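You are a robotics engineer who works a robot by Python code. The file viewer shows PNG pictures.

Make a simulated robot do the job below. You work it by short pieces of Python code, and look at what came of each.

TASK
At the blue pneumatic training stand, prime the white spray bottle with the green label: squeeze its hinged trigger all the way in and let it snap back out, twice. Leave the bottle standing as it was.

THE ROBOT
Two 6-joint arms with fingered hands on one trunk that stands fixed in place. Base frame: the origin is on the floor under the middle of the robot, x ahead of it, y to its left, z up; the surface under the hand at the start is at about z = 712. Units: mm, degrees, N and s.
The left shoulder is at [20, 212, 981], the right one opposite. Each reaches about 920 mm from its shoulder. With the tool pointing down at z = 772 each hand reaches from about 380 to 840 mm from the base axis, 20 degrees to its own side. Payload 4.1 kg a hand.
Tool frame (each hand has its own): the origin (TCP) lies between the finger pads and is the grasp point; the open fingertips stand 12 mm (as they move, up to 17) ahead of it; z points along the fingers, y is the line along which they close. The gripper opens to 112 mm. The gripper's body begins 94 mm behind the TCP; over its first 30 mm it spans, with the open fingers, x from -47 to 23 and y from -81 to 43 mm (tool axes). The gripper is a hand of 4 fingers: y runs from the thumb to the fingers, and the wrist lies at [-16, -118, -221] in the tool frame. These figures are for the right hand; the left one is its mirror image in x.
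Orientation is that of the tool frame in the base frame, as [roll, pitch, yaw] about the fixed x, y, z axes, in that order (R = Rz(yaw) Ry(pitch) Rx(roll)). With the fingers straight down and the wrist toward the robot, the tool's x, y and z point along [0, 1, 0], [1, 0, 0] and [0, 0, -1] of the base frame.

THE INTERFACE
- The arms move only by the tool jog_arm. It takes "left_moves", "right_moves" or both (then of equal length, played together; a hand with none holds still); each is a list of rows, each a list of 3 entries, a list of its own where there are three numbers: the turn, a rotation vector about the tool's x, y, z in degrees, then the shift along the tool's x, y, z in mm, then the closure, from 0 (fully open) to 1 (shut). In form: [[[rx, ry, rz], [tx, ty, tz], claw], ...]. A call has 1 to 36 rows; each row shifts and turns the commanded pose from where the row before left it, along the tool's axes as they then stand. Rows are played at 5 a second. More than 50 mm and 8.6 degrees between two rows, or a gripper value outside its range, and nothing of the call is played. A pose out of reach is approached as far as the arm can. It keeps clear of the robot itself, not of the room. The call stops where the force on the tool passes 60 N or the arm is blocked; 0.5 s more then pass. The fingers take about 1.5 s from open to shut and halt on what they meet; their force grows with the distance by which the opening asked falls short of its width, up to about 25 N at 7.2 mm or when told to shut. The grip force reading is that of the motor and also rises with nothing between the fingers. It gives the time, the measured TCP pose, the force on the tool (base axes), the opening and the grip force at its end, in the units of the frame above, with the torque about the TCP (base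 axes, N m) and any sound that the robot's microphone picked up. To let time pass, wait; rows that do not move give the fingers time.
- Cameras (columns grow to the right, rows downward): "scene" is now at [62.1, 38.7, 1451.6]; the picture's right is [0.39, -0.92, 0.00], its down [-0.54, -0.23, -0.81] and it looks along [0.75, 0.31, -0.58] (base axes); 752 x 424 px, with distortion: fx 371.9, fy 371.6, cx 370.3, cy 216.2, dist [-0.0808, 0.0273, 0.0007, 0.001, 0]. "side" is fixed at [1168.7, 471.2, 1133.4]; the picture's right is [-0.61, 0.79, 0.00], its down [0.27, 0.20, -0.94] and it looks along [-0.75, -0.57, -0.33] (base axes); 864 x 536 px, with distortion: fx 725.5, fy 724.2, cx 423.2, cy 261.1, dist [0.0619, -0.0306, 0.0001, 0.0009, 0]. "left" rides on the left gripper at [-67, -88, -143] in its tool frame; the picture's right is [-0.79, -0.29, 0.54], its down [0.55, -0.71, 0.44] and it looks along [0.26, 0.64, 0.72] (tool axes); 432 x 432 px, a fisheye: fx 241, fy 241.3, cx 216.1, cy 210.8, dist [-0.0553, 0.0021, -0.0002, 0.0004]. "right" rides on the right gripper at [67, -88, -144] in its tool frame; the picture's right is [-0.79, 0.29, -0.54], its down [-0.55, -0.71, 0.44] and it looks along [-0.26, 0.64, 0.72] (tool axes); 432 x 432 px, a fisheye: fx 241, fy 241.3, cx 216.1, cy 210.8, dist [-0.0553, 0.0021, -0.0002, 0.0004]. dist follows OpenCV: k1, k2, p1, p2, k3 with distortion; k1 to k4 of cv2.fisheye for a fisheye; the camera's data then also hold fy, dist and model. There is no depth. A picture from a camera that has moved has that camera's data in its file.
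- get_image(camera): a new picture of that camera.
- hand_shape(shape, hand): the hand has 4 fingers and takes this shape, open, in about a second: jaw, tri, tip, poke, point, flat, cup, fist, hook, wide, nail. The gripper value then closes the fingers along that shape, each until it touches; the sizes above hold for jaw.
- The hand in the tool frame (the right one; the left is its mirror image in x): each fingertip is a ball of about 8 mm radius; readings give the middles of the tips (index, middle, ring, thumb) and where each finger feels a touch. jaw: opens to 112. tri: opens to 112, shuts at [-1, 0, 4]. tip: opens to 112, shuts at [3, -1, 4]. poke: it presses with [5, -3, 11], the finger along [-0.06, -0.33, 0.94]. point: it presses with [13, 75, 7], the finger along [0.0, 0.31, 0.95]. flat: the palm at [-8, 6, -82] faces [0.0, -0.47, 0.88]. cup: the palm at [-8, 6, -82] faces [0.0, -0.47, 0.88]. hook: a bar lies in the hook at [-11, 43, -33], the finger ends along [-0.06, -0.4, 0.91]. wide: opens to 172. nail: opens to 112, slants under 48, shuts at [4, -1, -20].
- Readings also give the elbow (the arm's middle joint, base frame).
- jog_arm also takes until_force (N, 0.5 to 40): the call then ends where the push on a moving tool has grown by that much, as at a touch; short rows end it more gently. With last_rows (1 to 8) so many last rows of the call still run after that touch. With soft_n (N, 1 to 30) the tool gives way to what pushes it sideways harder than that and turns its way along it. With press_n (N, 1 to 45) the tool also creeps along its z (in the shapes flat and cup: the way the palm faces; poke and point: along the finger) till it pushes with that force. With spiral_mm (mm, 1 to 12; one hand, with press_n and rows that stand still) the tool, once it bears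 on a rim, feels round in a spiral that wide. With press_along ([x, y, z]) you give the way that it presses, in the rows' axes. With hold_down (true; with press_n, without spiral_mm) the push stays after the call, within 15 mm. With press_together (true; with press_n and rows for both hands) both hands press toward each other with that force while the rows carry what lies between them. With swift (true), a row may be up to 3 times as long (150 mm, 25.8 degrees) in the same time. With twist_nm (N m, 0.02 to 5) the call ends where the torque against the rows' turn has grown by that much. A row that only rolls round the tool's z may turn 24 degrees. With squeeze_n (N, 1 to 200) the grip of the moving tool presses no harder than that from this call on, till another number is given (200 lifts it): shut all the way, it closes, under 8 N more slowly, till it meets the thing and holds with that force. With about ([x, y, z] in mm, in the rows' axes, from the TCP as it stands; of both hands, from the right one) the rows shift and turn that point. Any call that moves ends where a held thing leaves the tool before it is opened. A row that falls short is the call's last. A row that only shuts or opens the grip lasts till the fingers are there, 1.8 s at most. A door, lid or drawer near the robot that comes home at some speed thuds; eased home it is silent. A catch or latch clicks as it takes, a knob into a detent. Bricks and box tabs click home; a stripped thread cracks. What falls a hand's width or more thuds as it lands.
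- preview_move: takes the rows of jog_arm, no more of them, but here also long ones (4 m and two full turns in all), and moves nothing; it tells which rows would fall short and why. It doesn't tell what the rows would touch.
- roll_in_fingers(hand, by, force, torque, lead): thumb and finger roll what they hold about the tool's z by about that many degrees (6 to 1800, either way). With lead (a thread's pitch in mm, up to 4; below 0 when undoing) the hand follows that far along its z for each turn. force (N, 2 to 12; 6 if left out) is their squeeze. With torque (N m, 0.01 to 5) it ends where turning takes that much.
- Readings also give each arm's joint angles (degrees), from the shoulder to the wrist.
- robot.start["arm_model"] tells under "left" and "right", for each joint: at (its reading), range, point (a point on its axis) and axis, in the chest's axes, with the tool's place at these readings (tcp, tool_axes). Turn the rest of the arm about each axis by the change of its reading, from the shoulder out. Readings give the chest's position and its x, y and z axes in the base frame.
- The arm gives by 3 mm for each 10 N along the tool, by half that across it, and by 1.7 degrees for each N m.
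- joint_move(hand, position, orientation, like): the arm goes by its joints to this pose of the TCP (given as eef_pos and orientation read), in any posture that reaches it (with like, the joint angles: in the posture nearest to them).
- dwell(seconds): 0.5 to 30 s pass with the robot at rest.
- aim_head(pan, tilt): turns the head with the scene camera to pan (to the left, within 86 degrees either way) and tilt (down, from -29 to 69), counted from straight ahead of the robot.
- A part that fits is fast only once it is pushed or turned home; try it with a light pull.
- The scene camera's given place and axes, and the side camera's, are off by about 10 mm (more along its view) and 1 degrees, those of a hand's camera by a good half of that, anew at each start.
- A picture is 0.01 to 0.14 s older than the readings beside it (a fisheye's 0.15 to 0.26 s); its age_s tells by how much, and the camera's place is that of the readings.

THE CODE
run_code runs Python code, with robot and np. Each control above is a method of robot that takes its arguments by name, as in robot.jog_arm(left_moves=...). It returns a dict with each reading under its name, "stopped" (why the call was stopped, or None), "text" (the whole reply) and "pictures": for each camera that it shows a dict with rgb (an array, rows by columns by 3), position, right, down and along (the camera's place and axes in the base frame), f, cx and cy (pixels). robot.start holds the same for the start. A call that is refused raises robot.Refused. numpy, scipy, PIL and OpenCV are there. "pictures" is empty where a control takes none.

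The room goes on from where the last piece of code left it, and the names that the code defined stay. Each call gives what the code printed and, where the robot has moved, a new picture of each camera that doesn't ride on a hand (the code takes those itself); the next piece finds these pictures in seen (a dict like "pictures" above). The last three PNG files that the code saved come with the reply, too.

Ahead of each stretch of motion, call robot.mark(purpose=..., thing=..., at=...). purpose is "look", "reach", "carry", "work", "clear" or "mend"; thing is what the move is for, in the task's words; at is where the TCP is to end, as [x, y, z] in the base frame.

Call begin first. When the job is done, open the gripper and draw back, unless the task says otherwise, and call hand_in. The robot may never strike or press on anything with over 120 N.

Request:
begin()

```text
The code runs in /workdir/runs/start0.
clock: 0.0
left_eef_pos: [523.3, 279.9, 928.3]
left_orientation: [-179.9, 0.0, 90.0]
left_wrist_force: [-0.2, 0.1, 0.5]
left_ft_torque: [-0.05, 0.01, -0.01]
left_grip_width: 111.9
left_grip_force: 0.1
left_shape: jaw
left_fingertips: [[-11.6, 62.8, 3.6], [10.9, 63.3, 3.5], [33.9, 63.8, 0.1], [0.0, -63.8, 2.2]]
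left_joint angles: [4.1, 15.7, 0.0, 126.2, -96.1, 13.4, 80.6]
left_elbow: [157.2, 339.9, 1306.1]
right_eef_pos: [619.1, -197.3, 992.7]
right_orientation: [-180.0, 0.0, 89.9]
right_wrist_force: [0.9, 0.6, -0.8]
right_ft_torque: [-0.02, 0.03, -0.02]
right_grip_width: 111.7
right_grip_force: 0.2
right_shape: jaw
right_fingertips: [[12.1, 63.1, 3.6], [-11.2, 63.5, 4.4], [-33.7, 64.1, -0.2], [0.0, -63.9, 2.1]]
right_joint angles: [-13.8, 28.1, 0.0, 96.8, -52.2, 31.3, 47.1]
right_elbow: [220.5, -274.5, 1289.9]
chest position: [-0.4, -0.2, 980.3]
chest axes: [[1.0, 0.0, 0.0], [0.0, 1.0, 0.0], [0.0, 0.0, 1.0]]
head pan, tilt: [22.8, 35.7]
at 0 s; pictures: scene, side
```

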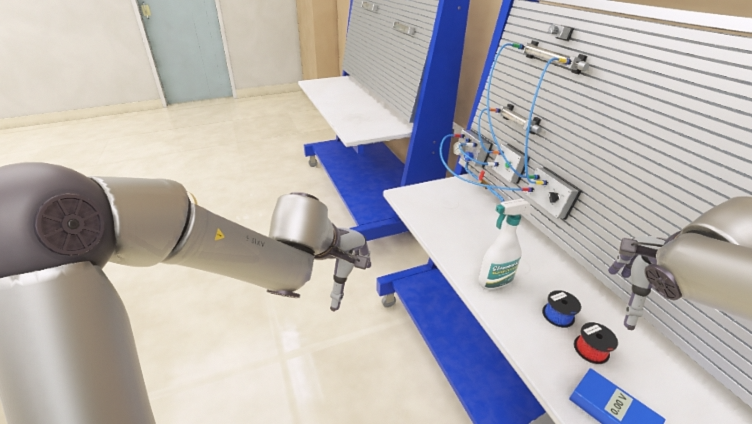

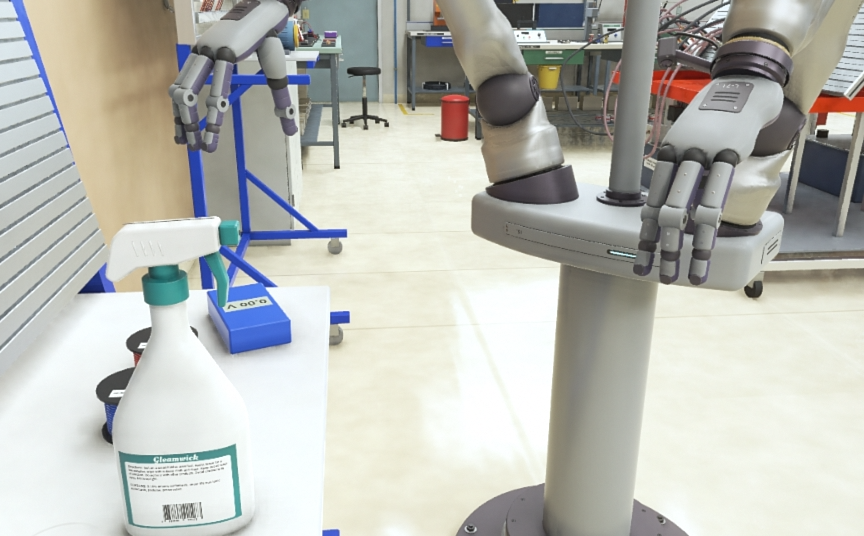

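```python
import cv2, json
from PIL import Image
s=robot.start
print(s.keys())
for k,v in s.items():
    if k not in('pictures','text'): print(k, v)
P=s['pictures']
for k,p in P.items():
    print(k,{a:b for a,b in p.items() if a!='rgb'})
def save(name,rgb,box=None,sc=1):
    if box: rgb=rgb[box[1]:box[3],box[0]:box[2]]
    im=cv2.resize(np.ascontiguousarray(rgb),None,fx=sc,fy=sc,interpolation=cv2.INTER_CUBIC)
    Image.fromarray(im).save(name)
save('a.png',P['scene']['rgb'],(450,180,570,300),8)
save('b.png',P['side']['rgb'],(80,200,280,370),5)
```

```text
dict_keys(['stopped', 'text', 'clock', 'left_eef_pos', 'left_orientation', 'left_wrist_force', 'left_ft_torque', 'left_grip_width', 'left_grip_force', 'left_shape', 'left_fingertips', 'left_joint angles', 'left_elbow', 'right_eef_pos', 'right_orientation', 'right_wrist_force', 'right_ft_torque', 'right_grip_width', 'right_grip_force', 'right_shape', 'right_fingertips', 'right_joint angles', 'right_elbow', 'chest position', 'chest axes', 'head pan, tilt', 'pictures', 'arm_model'])
stopped None
clock 0.0
left_eef_pos [523.3, 279.9, 928.3]
left_orientation [-179.9, 0.0, 90.0]
left_wrist_force [-0.2, 0.1, 0.5]
left_ft_torque [-0.05, 0.01, -0.01]
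left_grip_width 111.9
left_grip_force 0.1
left_shape jaw
left_fingertips [[-11.6, 62.8, 3.6], [10.9, 63.3, 3.5], [33.9, 63.8, 0.1], [0.0, -63.8, 2.2]]
left_joint angles [4.1, 15.7, 0.0, 126.2, -96.1, 13.4, 80.6]
left_elbow [157.2, 339.9, 1306.1]
right_eef_pos [619.1, -197.3, 992.7]
right_orientation [-180.0, 0.0, 89.9]
right_wrist_force [0.9, 0.6, -0.8]
right_ft_torque [-0.02, 0.03, -0.02]
right_grip_width 111.7
right_grip_force 0.2
right_shape jaw
right_fingertips [[12.1, 63.1, 3.6], [-11.2, 63.5, 4.4], [-33.7, 64.1, -0.2], [0.0, -63.9, 2.1]]
right_joint angles [-13.8, 28.1, 0.0, 96.8, -52.2, 31.3, 47.1]
right_elbow [220.5, -274.5, 1289.9]
chest position [-0.4, -0.2, 980.3]
chest axes [[1.0, 0.0, 0.0], [0.0, 1.0, 0.0], [0.0, 0.0, 1.0]]
head pan, tilt [22.8, 35.7]
arm_model {'left': {'at': [4.13, 15.71, 0.0, 126.22, -96.09, 13.37, 80.58], 'range': [[-129.0, 129.0], [-84.0, 118.0], [0.0, 0.0], [2.0, 147.0], [-164.0, 164.0], [-115.0, 115.0], [-172.0, 172.0]], 'point': [[20.0, 156.6, -151.4], [20.0, 211.9, 0.0], [50.2, 250.8, 100.2], [155.4, 340.6, 324.0], [239.2, 329.7, 276.5], [406.0, 296.4, 169.5], [448.1, 296.3, 113.6]], 'axis': [[0.0, 0.3429, 0.9394], [-0.0719, 0.9369, -0.342], [0.0, 0.0, 0.0], [-0.0719, 0.9369, -0.342], [-0.615, 0.2283, 0.7547], [0.7884, 0.1638, 0.5929], [-0.6011, 0.0002, 0.7992]], 'slides': [False, False, False, False, False, False, False], 'tcp': [524.0, 279.8, -52.0], 'tool_axes': [[0.0, 1.0, -0.0002], [1.0, 0.0, -0.0009], [-0.0009, -0.0002, -1.0]]}, 'right': {'at': [-13.83, 28.08, 0.0, 96.83, -52.16, 31.25, 47.14], 'range': [[-129.0, 129.0], [-84.0, 118.0], [0.0, 0.0], [2.0, 147.0], [-164.0, 164.0], [-115.0, 115.0], [-172.0, 172.0]], 'point': [[20.0, -156.6, -151.4], [20.0, -211.9, 0.0], [71.0, -233.9, 96.9], [221.2, -272.2, 309.4], [313.0, -243.5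, 296.9], [501.6, -213.5, 234.6], [543.8, -213.5, 178.7]], 'axis': [[0.0, 0.3429, -0.9394], [-0.239, 0.9122, 0.333], [0.0, 0.0, 0.0], [-0.239, 0.9122, 0.333], [0.7963, 0.3803, -0.4704], [-0.5854, 0.6802, -0.4411], [0.6018, 0.0, -0.7987]], 'slides': [False, False, False, False, False, False, False], 'tcp': [619.8, -197.0, 13.3], 'tool_axes': [[0.0, 1.0, 0.0], [1.0, 0.0, 0.0], [0.0, 0.0, -1.0]]}}
scene {'position': array([  62.1,   38.7, 1451.6]), 'right': array([ 0.3879, -0.9217,  0.    ]), 'down': array([-0.5381, -0.2264, -0.8119]), 'along': array([ 0.7483,  0.3149, -0.5838]), 'f': 371.9, 'cx': 370.3, 'cy': 216.2, 'fy': 371.6, 'dist': array([-0.0808,  0.0273,  0.0007,  0.001 ,  0.    ]), 'model': 'radial', 'age_s': 0.026}
right {'position': array([ 531.4, -129.8, 1136.7]), 'right': array([ 0.2862, -0.7931,  0.5378]), 'down': array([-0.7098, -0.5525, -0.4371]), 'along': array([ 0.6437, -0.2566, -0.721 ]), 'f': 241.0, 'cx': 216.1, 'cy': 210.8, 'fy': 241.3, 'dist': array([-0.0553,  0.0021, -0.0002,  0.0004]), 'model': 'fisheye', 'age_s': 0.171}
left {'position': array([ 436.9,  212.8, 1072.5]), 'right': array([-0.287 , -0.7919, -0.5391]), 'down': array([-0.7107,  0.5533, -0.4344]), 'along': array([ 0.6423,  0.2585, -0.7215]), 'f': 241.0, 'cx': 216.1, 'cy': 210.8, 'fy': 241.3, 'dist': array([-0.0553,  0.0021, -0.0002,  0.0004]), 'model': 'fisheye', 'age_s': 0.155}
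side {'position': array([1168.7,  471.2, 1133.4]), 'right': array([-0.6084,  0.7936,  0.    ]), 'down': array([ 0.2652,  0.2033, -0.9425]), 'along': array([-0.748 , -0.5735, -0.3342]), 'f': 725.5, 'cx': 423.2, 'cy': 261.1, 'fy': 724.2, 'dist': array([ 0.0619, -0.0306,  0.0001,  0.0009,  0.    ]), 'model': 'radial', 'age_s': 0.045}
at 0 s; pictures: a.png, b.png
```

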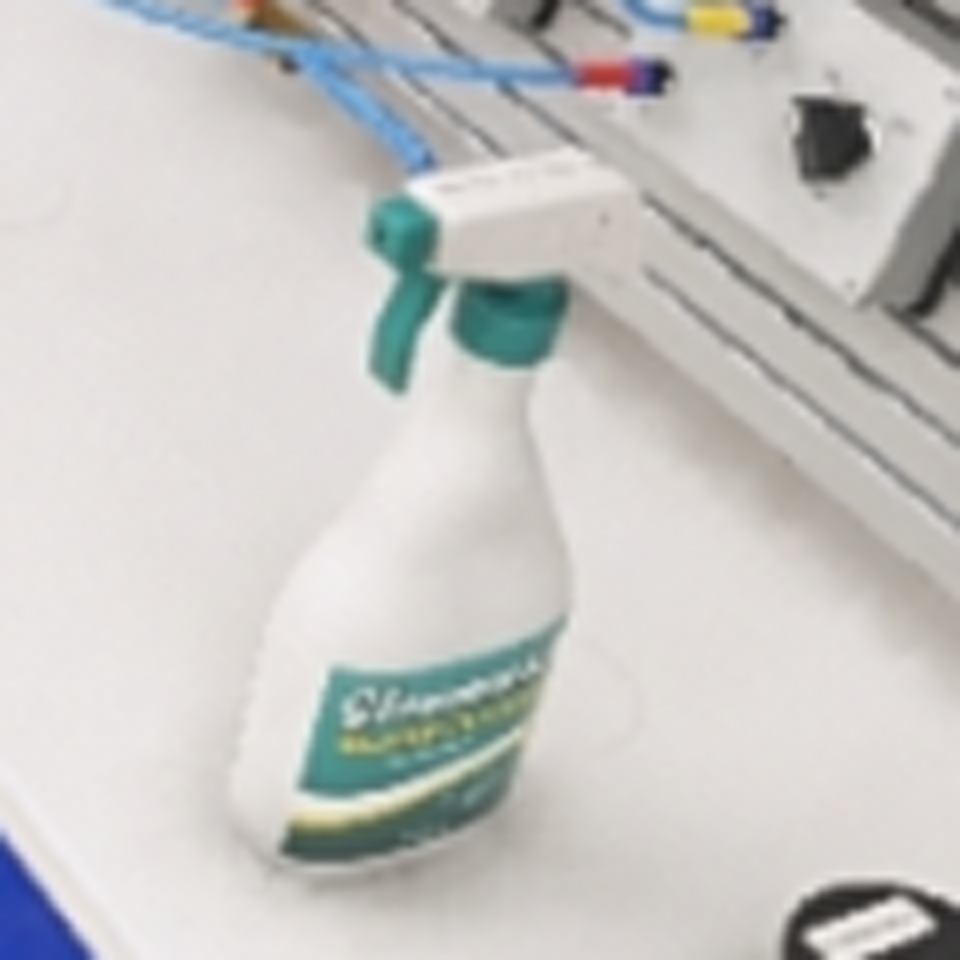

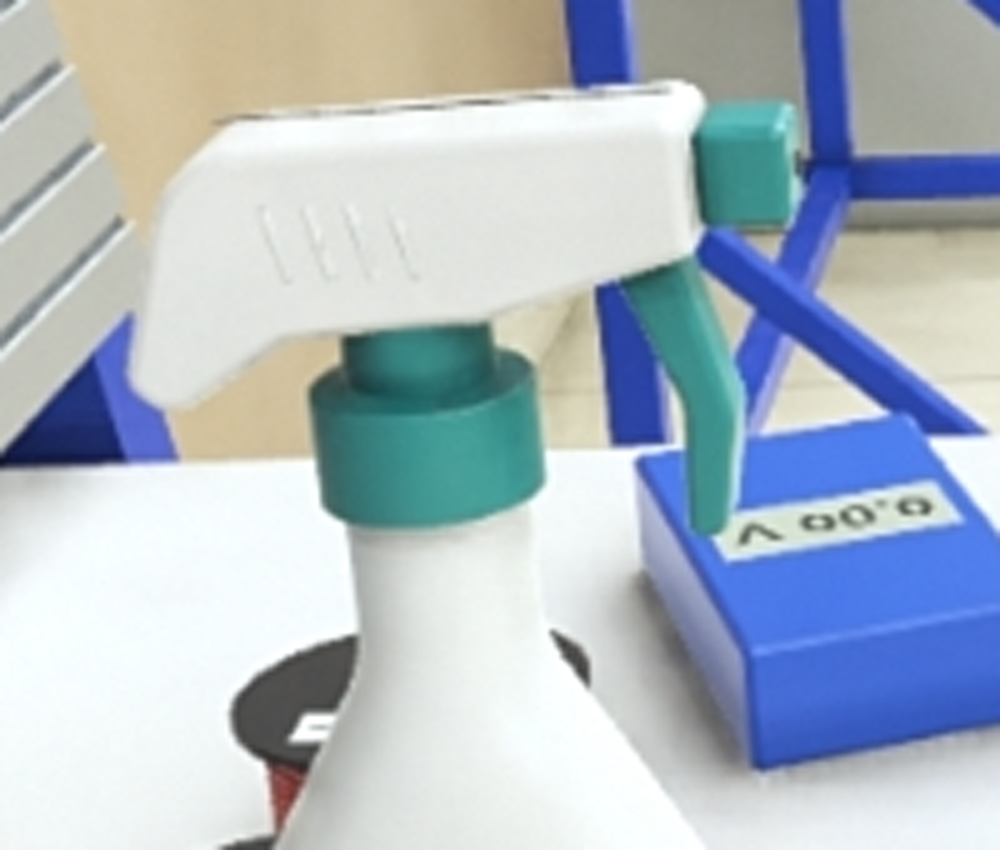

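```python
save('a.png',P['left']['rgb'],None,2)
save('b.png',P['right']['rgb'],None,2)
save('c.png',P['scene']['rgb'],None,2)
def ray(p,uv):
    K=np.array([[p['f'],0,p['cx']],[0,p['fy'],p['cy']],[0,0,1.]])
    pt=np.array(uv,float).reshape(1,1,2)
    if p['model']=='fisheye':
        x=cv2.fisheye.undistortPoints(pt,K,np.array(p['dist'],float))[0,0]
    else:
        x=cv2.undistortPoints(pt,K,np.array(p['dist'],float))[0,0]
    d=x[0]*p['right']+x[1]*p['down']+p['along']
    return np.array(p['position'],float),d/np.linalg.norm(d)
def proj(p,X):
    K=np.array([[p['f'],0,p['cx']],[0,p['fy'],p['cy']],[0,0,1.]])
    X=np.atleast_2d(np.array(X,float))
    C=(X-p['position'])@np.array([p['right'],p['down'],p['along']]).T
    if p['model']=='fisheye':
        u,_=cv2.fisheye.projectPoints(C.reshape(-1,1,3),np.zeros(3),np.zeros(3),K,np.array(p['dist'],float))
    else:
        u,_=cv2.projectPoints(C.reshape(-1,1,3),np.zeros(3),np.zeros(3),K,np.array(p['dist'],float))
    return u.reshape(-1,2)
def tri(rs):
    A=np.zeros((3,3));b=np.zeros(3)
    for o,d in rs:
        M=np.eye(3)-np.outer(d,d);A+=M;b+=M@o
    X=np.linalg.solve(A,b)
    return X,[np.linalg.norm(np.cross(X-o,d)) for o,d in rs]
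def sc(u,v): return (450+(u+.5)/8-.5,180+(v+.5)/8-.5)
def sd(u,v): return (80+(u+.5)/5-.5,200+(v+.5)/5-.5)
pts={'nozzle':((381,235),(800,165)),'trigtip':((388,388),(712,532)),'collar':((508,325),(428,440)),'tail':((630,282),(160,400)),'topfront':((425,195),(685,90)),'toprear':((600,160),(225,125))}
for k,(a,b) in pts.items():
    print(k,tri([ray(P['scene'],sc(*a)),ray(P['side'],sd(*b))]))
```

```text
nozzle (array([830.87117247,  38.64179414, 965.80510135]), [np.float64(3.4439127685046627), np.float64(3.4439127685045134)])
trigtip (array([842.98232393,  25.53337909, 905.24510638]), [np.float64(4.1981542703666745), np.float64(4.198154270366514)])
collar (array([869.95163371,  -5.06165517, 920.94717132]), [np.float64(5.46378259047344), np.float64(5.46378259047333)])
tail (array([895.2656135 , -36.82637411, 928.59929622]), [np.float64(4.2950720177477555), np.float64(4.295072017747831)])
topfront (array([841.66566454,  28.53105351, 977.23241474]), [np.float64(4.956463388771468), np.float64(4.956463388771322)])
toprear (array([888.48998881, -18.29444372, 973.81408277]), [np.float64(5.133212785476093), np.float64(5.133212785476226)])
at 0 s; pictures: a.png, b.png, c.png
```

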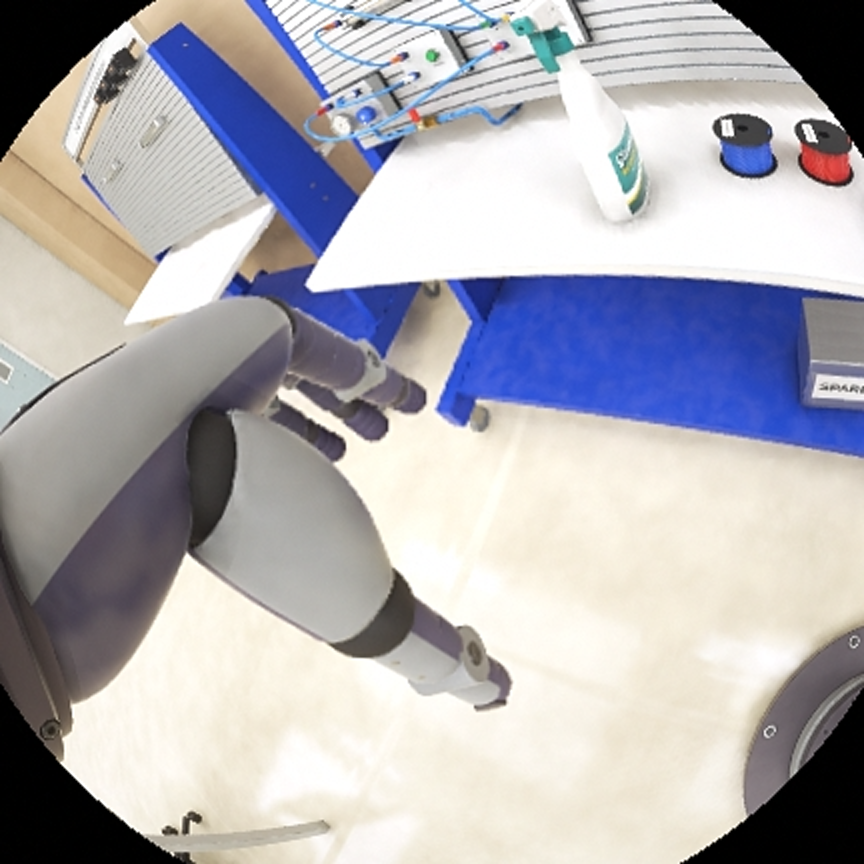

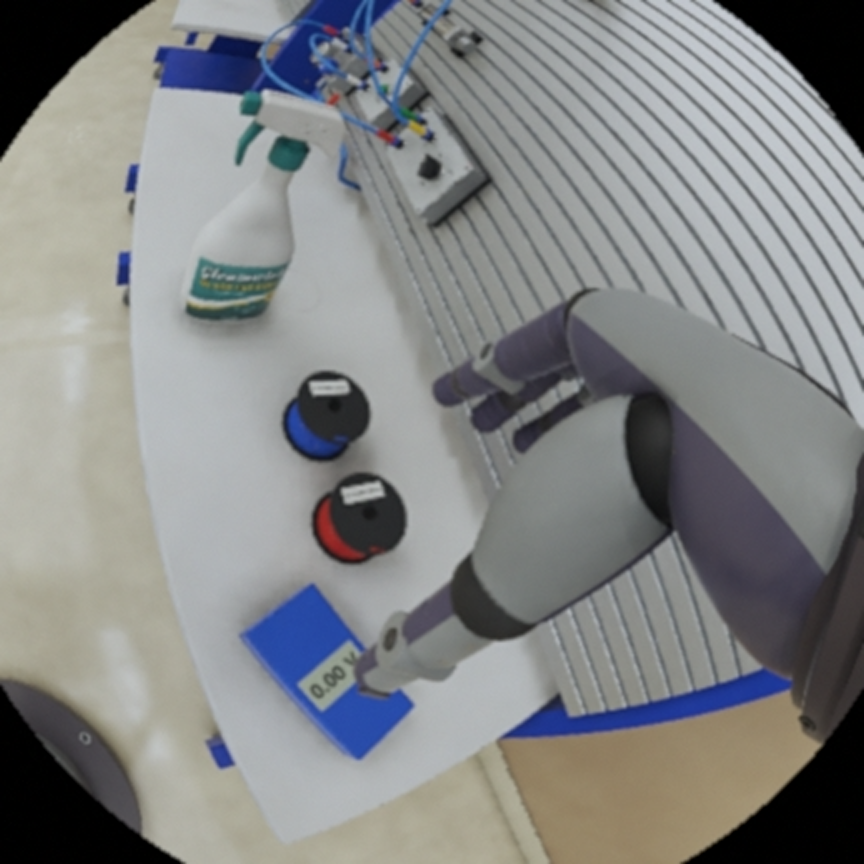

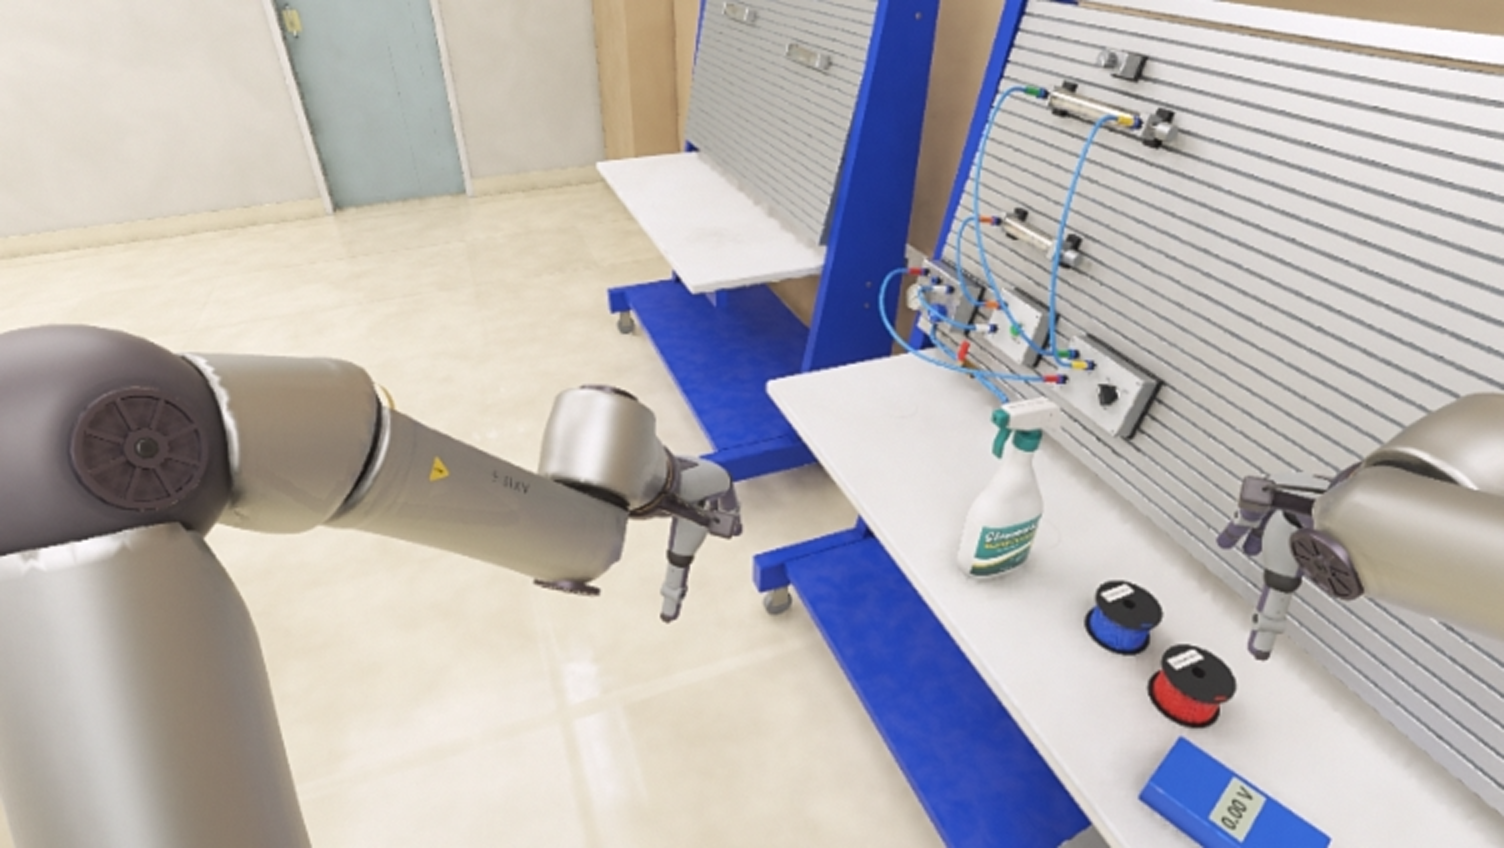

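```python
def grid(name,rgb,box,sc,step=10,marks=None):
    x0,y0,x1,y1=box
    im=cv2.resize(np.ascontiguousarray(rgb[y0:y1,x0:x1]),None,fx=sc,fy=sc,interpolation=cv2.INTER_CUBIC)
    for u in range((x0//step+1)*step,x1,step):
        X=int((u-x0+.5)*sc); cv2.line(im,(X,0),(X,8),(255,0,0),1); cv2.putText(im,str(u),(X-12,20),0,0.4,(255,0,0),1)
    for v in range((y0//step+1)*step,y1,step):
        Y=int((v-y0+.5)*sc); cv2.line(im,(0,Y),(8,Y),(255,0,0),1); cv2.putText(im,str(v),(10,Y+4),0,0.4,(255,0,0),1)
    if marks is not None:
        for m in marks:
            cv2.circle(im,(int((m[0]-x0+.5)*sc),int((m[1]-y0+.5)*sc)),2,(255,0,255),-1)
    Image.fromarray(im).save(name)
grid('a.png',P['right']['rgb'],(80,30,200,170),7)
grid('b.png',P['left']['rgb'],(230,0,350,120),8)
grid('c.png',P['side']['rgb'],(60,190,380,536),3,20)
from scipy.spatial.transform import Rotation as Rot
def pose(r,h):
    return np.array(r[h+'_eef_pos'],float),Rot.from_euler('xyz',r[h+'_orientation'],degrees=True).as_matrix()
for h in('left','right'):
    t,R=pose(s,h)
    T=t+np.array(s[h+'_fingertips'])@R.T
    print(h,T)
    for c in P: print(c,proj(P[c],T).round(1).tolist())
```

```text
left [[586.09362117 268.3        924.59039886]
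 [586.59379494 290.8        924.68952605]
 [587.09972829 313.8        928.0886482 ]
 [459.49625745 279.9        926.2113553 ]]
scene [[366.3, 261.4], [356.5, 258.3], [346.7, 254.1], [333.2, 302.2]]
right [[-63.7, 98.5], [-65.8, 93.9], [-67.9, 88.0], [-114.6, 150.7]]
left [[208.3, 198.5], [189.2, 211.9], [168.8, 223.2], [245.7, 341.0]]
side [[650.3, 262.3], [676.7, 267.9], [705.5, 270.1], [712.1, 228.4]]
right [[ 682.22102237 -185.31014865  989.1       ]
 [ 682.58035561 -208.61081129  988.3       ]
 [ 683.1410848  -231.11182422  992.9       ]
 [ 555.20009733 -197.18847352  990.6       ]]
scene [[613.4, 266.6], [626.9, 270.1], [641.4, 271.3], [630.1, 319.4]]
right [[224.7, 197.7], [243.8, 212.0], [264.5, 222.4], [188.0, 340.2]]
left [[399.4, -16.2], [405.0, -16.6], [409.0, -19.5], [466.3, 4.8]]
side [[215.1, 144.3], [201.4, 142.6], [187.9, 136.3], [294.7, 127.2]]
at 0 s; pictures: a.png, b.png, c.png
```

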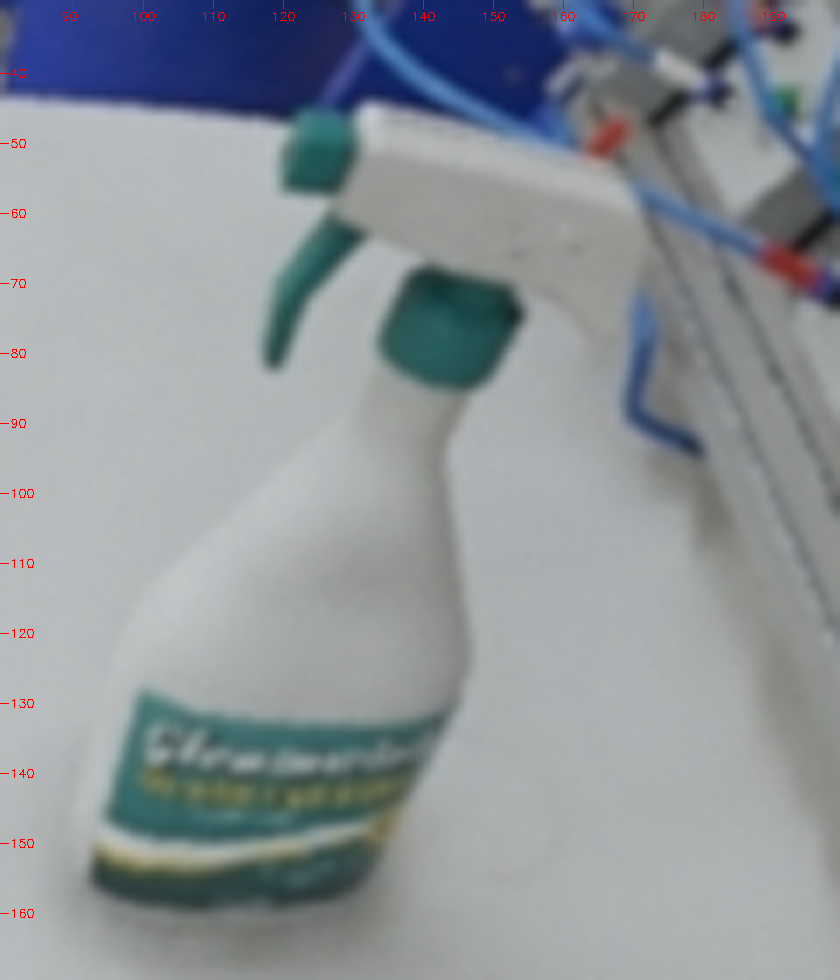

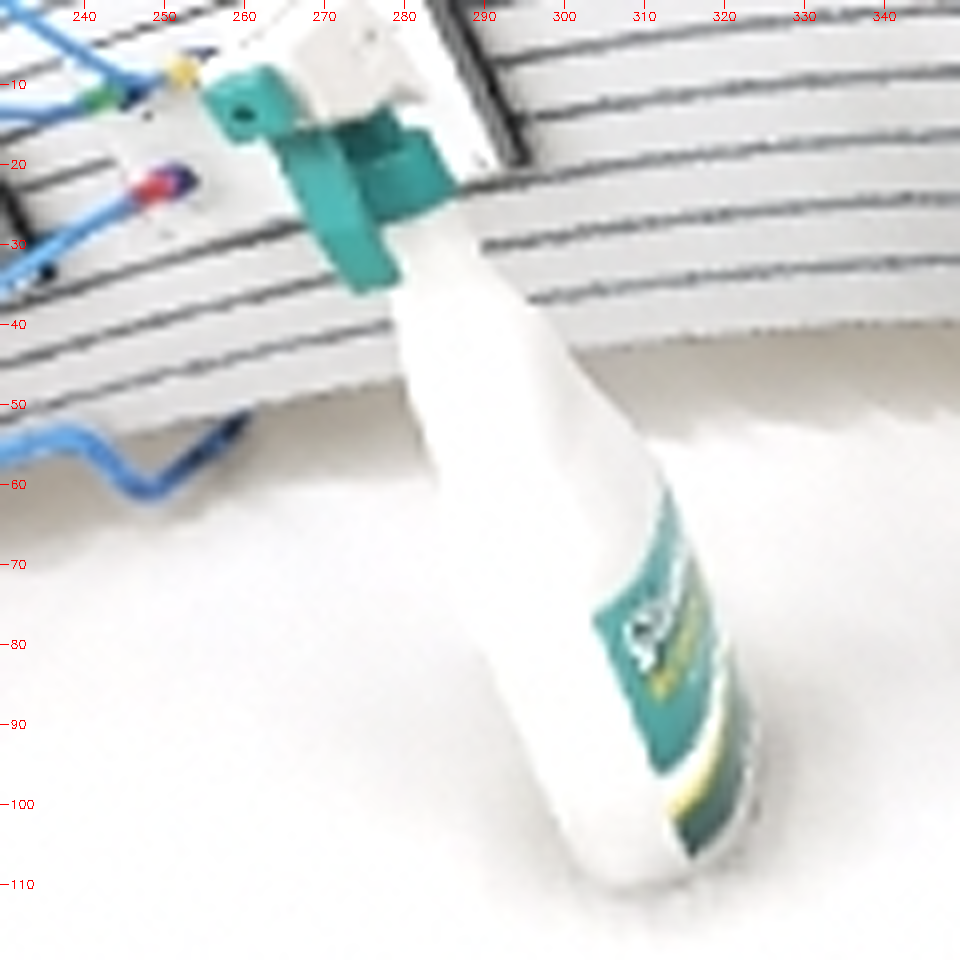

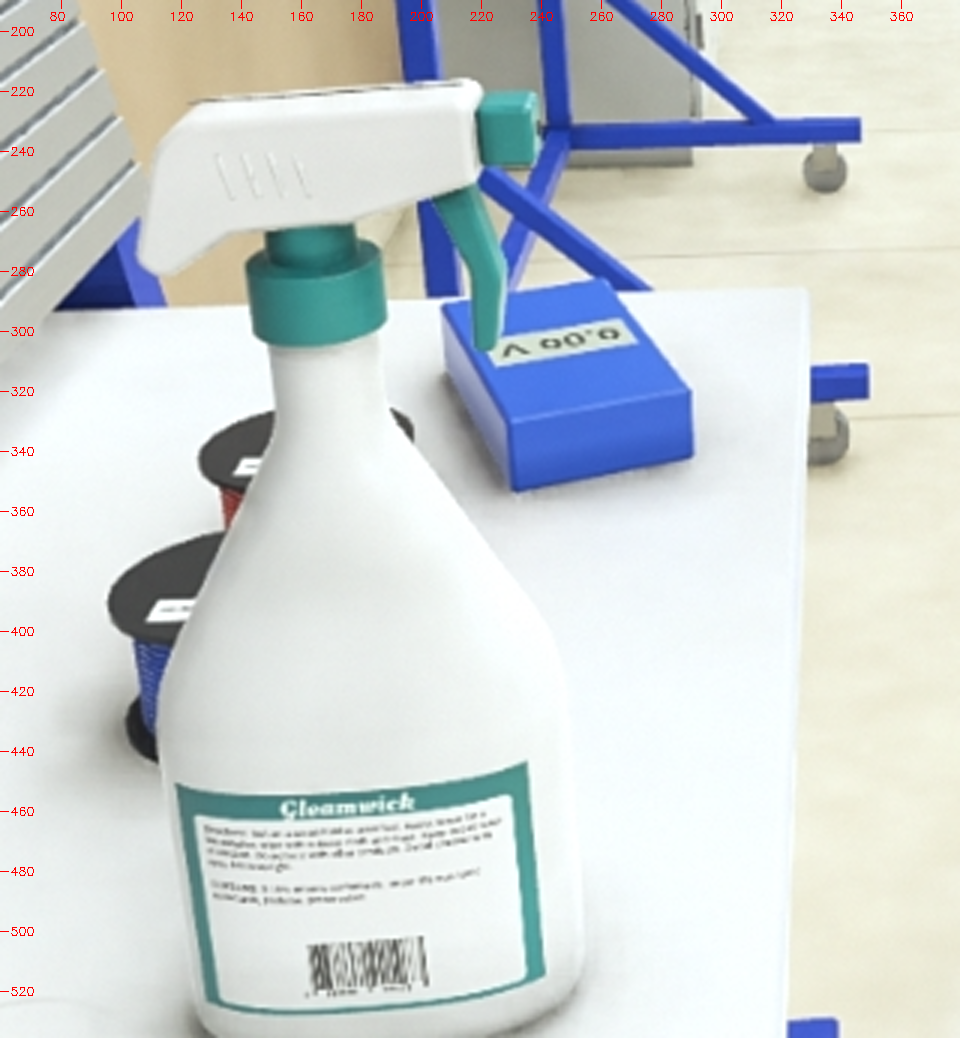

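```python
TL=pose(s,'left')[0]+np.array(s['left_fingertips'])@pose(s,'left')[1].T
TR=pose(s,'right')[0]+np.array(s['right_fingertips'])@pose(s,'right')[1].T
grid('a.png',P['side']['rgb'],(160,60,320,170),6,10,proj(P['side'],TR))
grid('b.png',P['side']['rgb'],(620,190,750,300),7,10,proj(P['side'],TL))
grid('c.png',P['scene']['rgb'],(520,230,700,424),5,10,proj(P['scene'],TR))
```

```text
at 0 s; pictures: a.png, b.png, c.png
```

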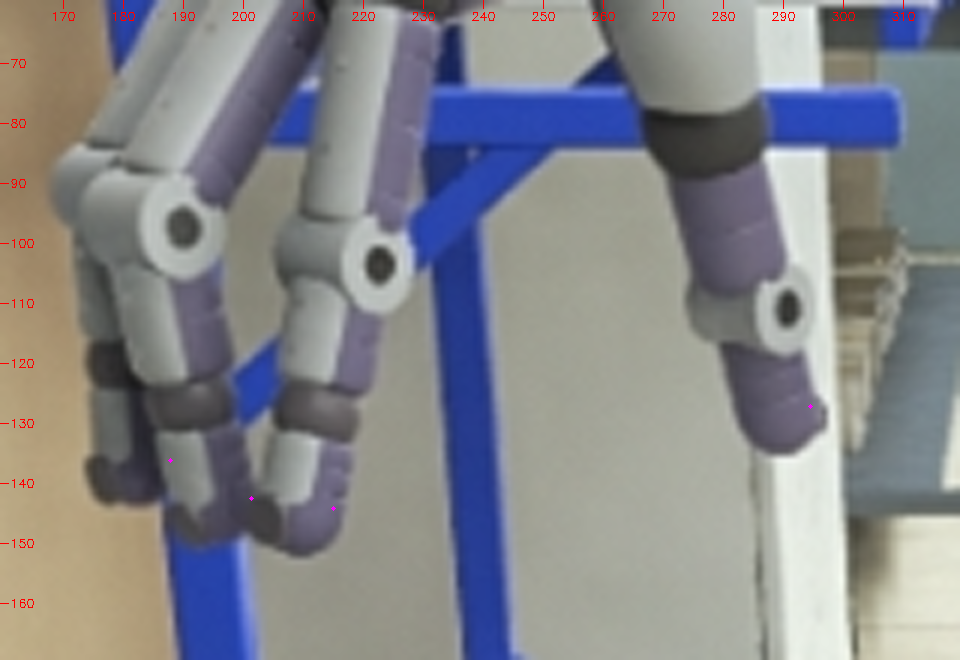

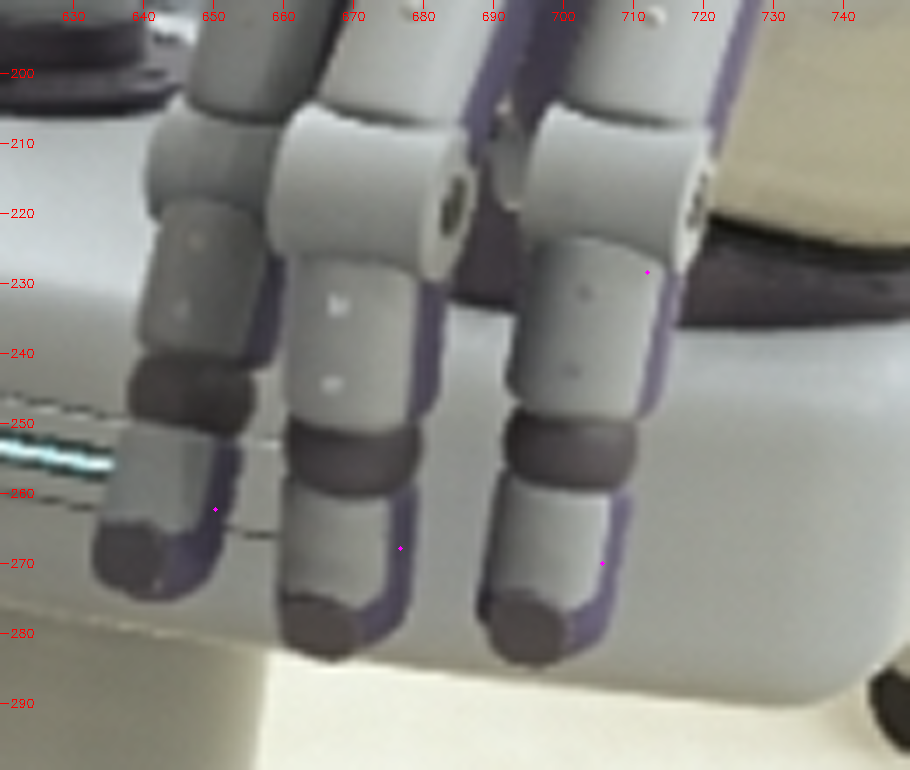

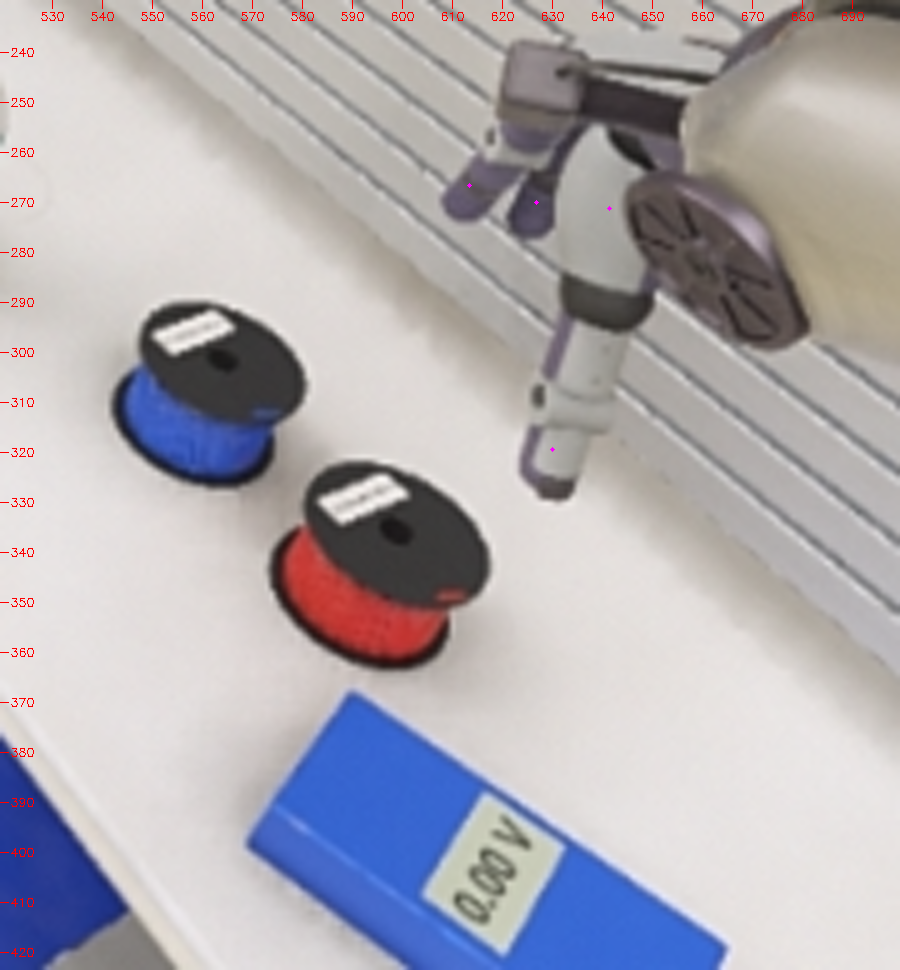

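```python
grid('a.png',P['right']['rgb'],(100,170,290,432),4,10,proj(P['right'],TR))
grid('b.png',P['left']['rgb'],(140,0,432,240),4,10,proj(P['left'],TL))
grid('c.png',P['scene']['rgb'],(310,150,580,330),4,10,proj(P['scene'],TL))
```

```text
at 0 s; pictures: a.png, b.png, c.png
```

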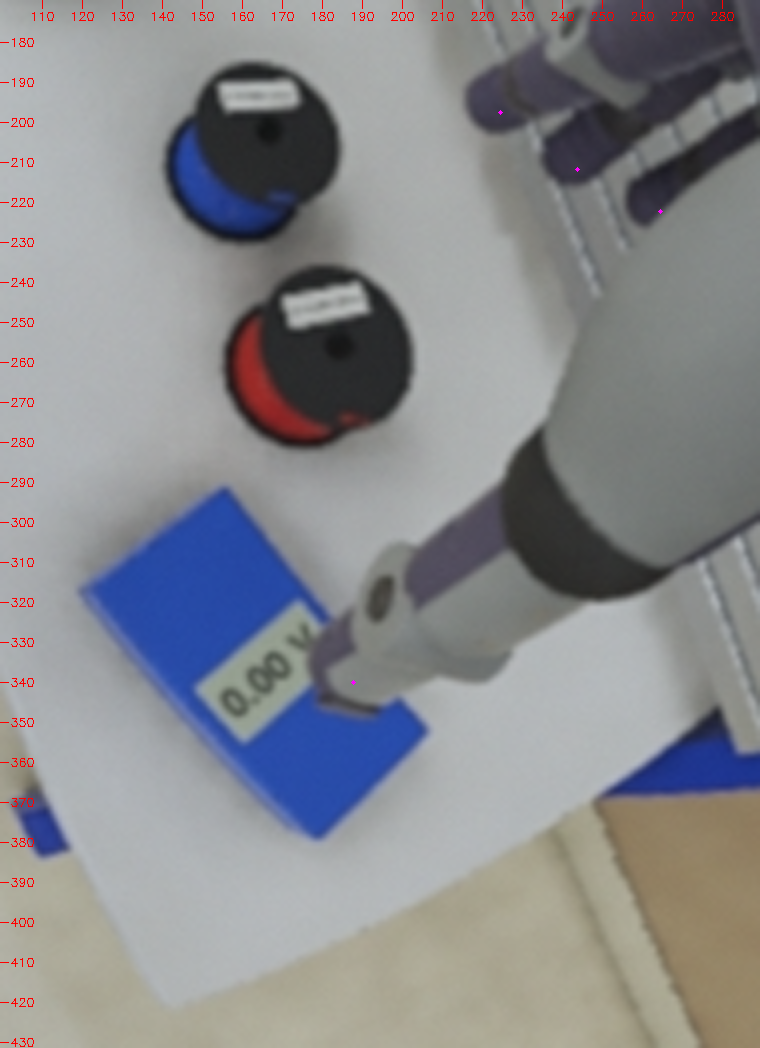

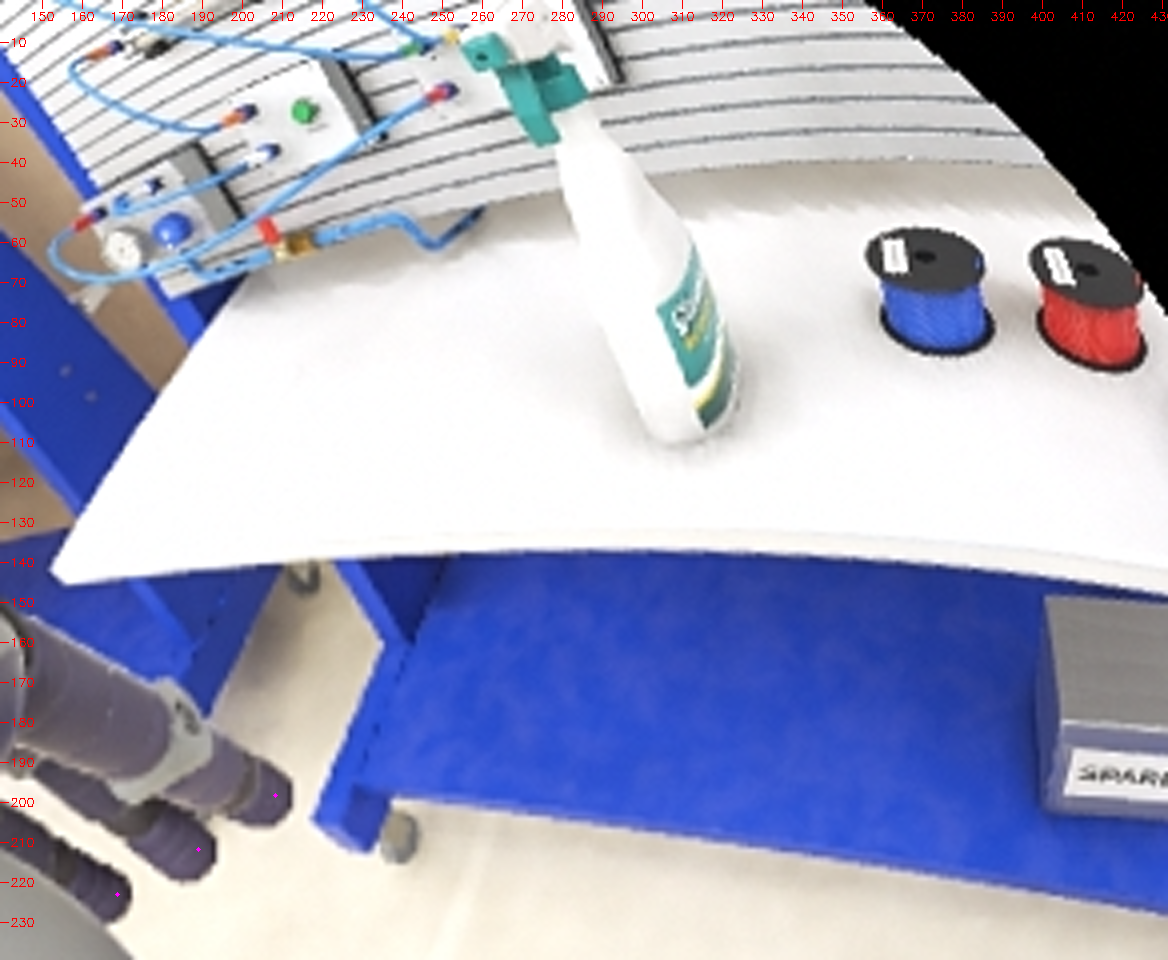

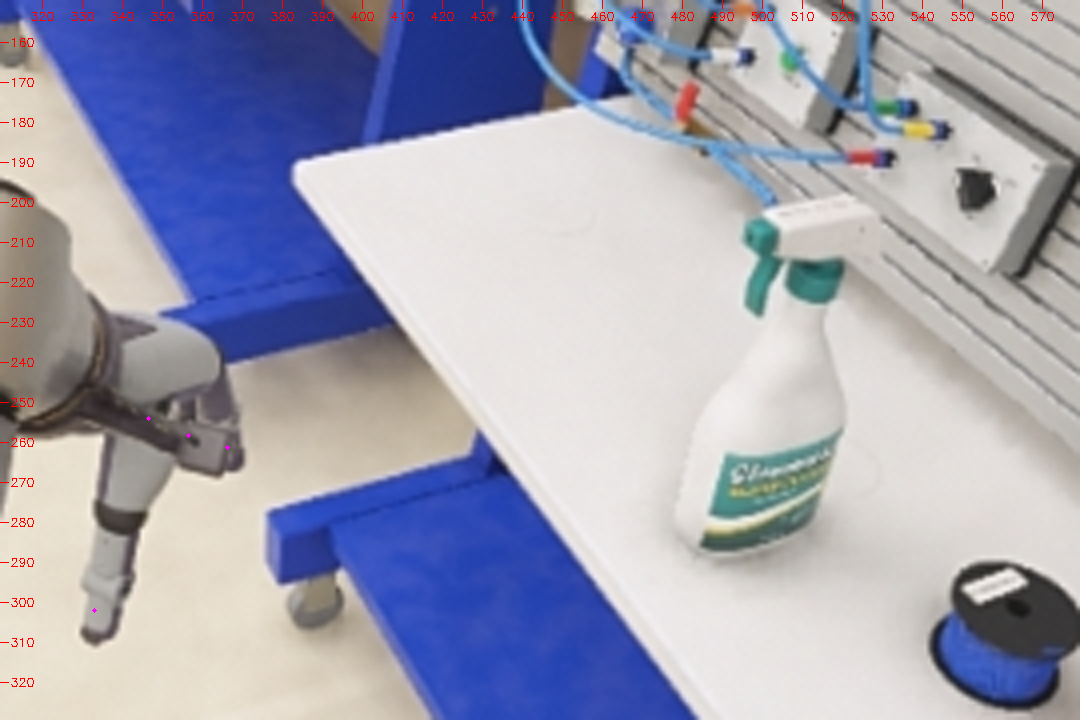

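```python
from scipy.optimize import least_squares
def z(x0,y0,k): return lambda u,v:(x0+u/k-.5,y0+v/k-.5)
sA=z(160,60,6); sB=z(620,190,7); cC=z(520,230,5); rA=z(100,170,4); lB=z(140,0,4); cD=z(310,150,4)
rH=z(80,30,7); lH=z(230,0,8); sH=z(60,190,3)
known=[('side',TR[0],sA(302,514)),('side',TR[1],sA(205,505)),('side',TR[2],sA(125,465)),('side',TR[3],sA(780,411)),
('side',TL[0],sB(158,537)),('side',TL[1],sB(343,594)),('side',TL[2],sB(547,600)),
('scene',TR[0],cC(466,199)),('scene',TR[1],cC(531,214)),('scene',TR[3],cC(547,470)),('scene',TL[3],cD(98,624)),
('right',TR[0],rA(497,101)),('right',TR[1],rA(572,155)),('right',TR[2],rA(654,199)),('right',TR[3],rA(348,672)),
('left',TL[0],lB(262,795)),('left',TL[1],lB(187,852)),('left',TL[2],lB(103,894))]
obs={
'nozzle':{'scene':sc(381,235),'side':sd(800,165),'left':lH(243,114)},
'trigtip':{'scene':sc(388,386),'side':sd(714,528),'left':lH(377,288),'right':rH(273,364)},
'collar':{'scene':sc(508,322),'side':sd(428,440),'right':rH(450,332),'left':lH(398,176)},
'nozc':{'scene':sc(403,232),'side':sd(748,166),'right':rH(320,152),'left':lH(252,104)},
'bluehole':{'scene':cC(222,360),'right':rA(269,130),'left':lB(926,257)},
'redhole':{'scene':cC(396,531),'right':rA(339,346),'left':lB(1087,270)},
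'box1':{'scene':cC(352,690),'right':rA(226,487),'side':sH(511,420)},
'box2':{'scene':cC(270,803),'right':rA(84,588),'side':sH(690,390)},
'box3':{'scene':cC(728,948),'right':rA(429,732),'side':sH(443,306)},
'box4':{'right':rA(318,839),'side':sH(606,279)},
'shelfR':{'right':rA(172,1007),'side':sH(806,289)},
'shelfL':{'scene':cD(296,163),'left':lB(51,569)},
'redfit':{'scene':cD(862,158),'left':lH(153,188),'right':rH(780,265)},
'greenbtn':{'scene':cD(790,60),'left':lB(304,111),'right':rH(785,100)},
}
cams=['scene','side','left','right']
def adj(p,c):
    q=dict(p); M=np.array([p['right'],p['down'],p['along']]).T
    U,_,Vt=np.linalg.svd(M); M=U@Vt
    q['position']=p['position']+M@c[:3]
    M2=M@Rot.from_rotvec(np.radians(c[3:])).as_matrix()
    q['right'],q['down'],q['along']=M2.T
    return q
names=list(obs)
X0=np.array([tri([ray(P[c],uv) for c,uv in obs[n].items()])[0] for n in names])
sig={'scene':[6,6,10,.7,.7,.7],'side':[6,6,10,.7,.7,.7],'left':[3,3,5,.4,.4,.4],'right':[3,3,5,.4,.4,.4]}
def res(x):
    C={c:adj(P[c],x[6*i:6*i+6]) for i,c in enumerate(cams)}
    X=x[24:].reshape(-1,3); r=[]
    for i,c in enumerate(cams): r+=list(x[6*i:6*i+6]/sig[c])
    for c,T,uv in known: r+=list((proj(C[c],T)[0]-uv)/1.0)
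    for n,Xi in zip(names,X):
        for c,uv in obs[n].items(): r+=list((proj(C[c],Xi)[0]-uv)/0.6)
    return np.array(r)
o=least_squares(res,np.r_[np.zeros(24),X0.ravel()],loss='soft_l1')
corr={c:o.x[6*i:6*i+6] for i,c in enumerate(cams)}
np.set_printoptions(precision=2,suppress=True,linewidth=150)
print(corr); 
C={c:adj(P[c],corr[c]) for c in cams}
XX=dict(zip(names,o.x[24:].reshape(-1,3)))
for n in names: print(n,XX[n],{c:(proj(C[c],XX[n])[0]-uv).round(1).tolist() for c,uv in obs[n].items()})
for c,T,uv in known: print(c,(proj(C[c],T)[0]-uv))
```

```text
{'scene': array([-0.49, -4.65, -3.33,  0.17, -0.01,  0.06]), 'side': array([ 3.4 , -4.27, -0.04, -0.12,  0.26, -0.34]), 'left': array([ 2.1 , -0.15, -1.42, -0.03,  0.3 ,  0.01]), 'right': array([ 0.94,  1.49, -1.32, -0.3 ,  0.03,  0.18])}
nozzle [829.45  42.53 970.95] {'scene': [-0.4, 0.2], 'side': [-0.1, -0.1], 'left': [0.1, -0.0]}
trigtip [841.6   29.71 911.61] {'scene': [-0.0, -0.1], 'side': [-0.1, 0.0], 'left': [0.7, 0.1], 'right': [-0.4, -0.6]}
collar [868.79  -1.73 927.2 ] {'scene': [0.6, -0.4], 'side': [0.2, 0.1], 'right': [0.3, 0.3], 'left': [-0.4, 0.1]}
nozc [834.7   36.75 970.96] {'scene': [-0.3, -0.1], 'side': [-0.2, -0.1], 'right': [-0.5, 0.1], 'left': [0.1, -0.1]}
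bluehole [ 807.79 -165.18  762.59] {'scene': [-0.2, 0.1], 'right': [0.1, 0.2], 'left': [-0.2, -0.2]}
redhole [ 729.45 -241.41  760.92] {'scene': [-0.0, 0.2], 'right': [0.0, -0.1], 'left': [0.0, -0.1]}
box1 [ 647.82 -224.38  746.06] {'scene': [0.2, -0.3], 'right': [0.0, 0.1], 'side': [0.2, 0.1]}
box2 [ 579.   -189.83  745.14] {'scene': [-0.1, 0.1], 'right': [1.5, -0.2], 'side': [0.4, -0.0]}
box3 [ 582.18 -357.18  743.56] {'scene': [0.0, -0.2], 'right': [0.1, 0.2], 'side': [0.1, 0.1]}
box4 [ 513.86 -321.31  745.39] {'right': [-0.4, 0.2], 'side': [-0.3, -0.1]}
shelfR [ 396.87 -301.86  708.38] {'right': [-0.6, 0.3], 'side': [-0.5, -0.0]}
shelfL [1195.51  461.61  715.07] {'scene': [0.1, 0.0], 'left': [-0.0, 0.0]}
redfit [1086.86  -20.46  894.47] {'scene': [-0.4, 0.6], 'left': [0.1, 0.1], 'right': [0.6, -0.4]}
greenbtn [1199.01   43.25  910.33] {'scene': [0.5, -0.2], 'left': [-0.1, 0.1], 'right': [-0.4, 0.1]}
side [-1.    0.03]
side [ 1.5  -0.29]
side [ 1.33 -0.13]
side [-0.37  0.15]
side [0.47 0.87]
side [ 0.19 -1.45]
side [-0.37  0.14]
scene [-0.03  0.37]
scene [0.45 0.85]
scene [ 0.36 -0.91]
scene [-0.17 -0.03]
right [-0.28  0.08]
right [0.04 0.8 ]
right [0.2  0.17]
right [ 0.47 -1.23]
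left [-0.21  0.39]
left [-0.39 -0.6 ]
left [0.49 0.19]
at 0 s; pictures: none, as the robot has not moved
```

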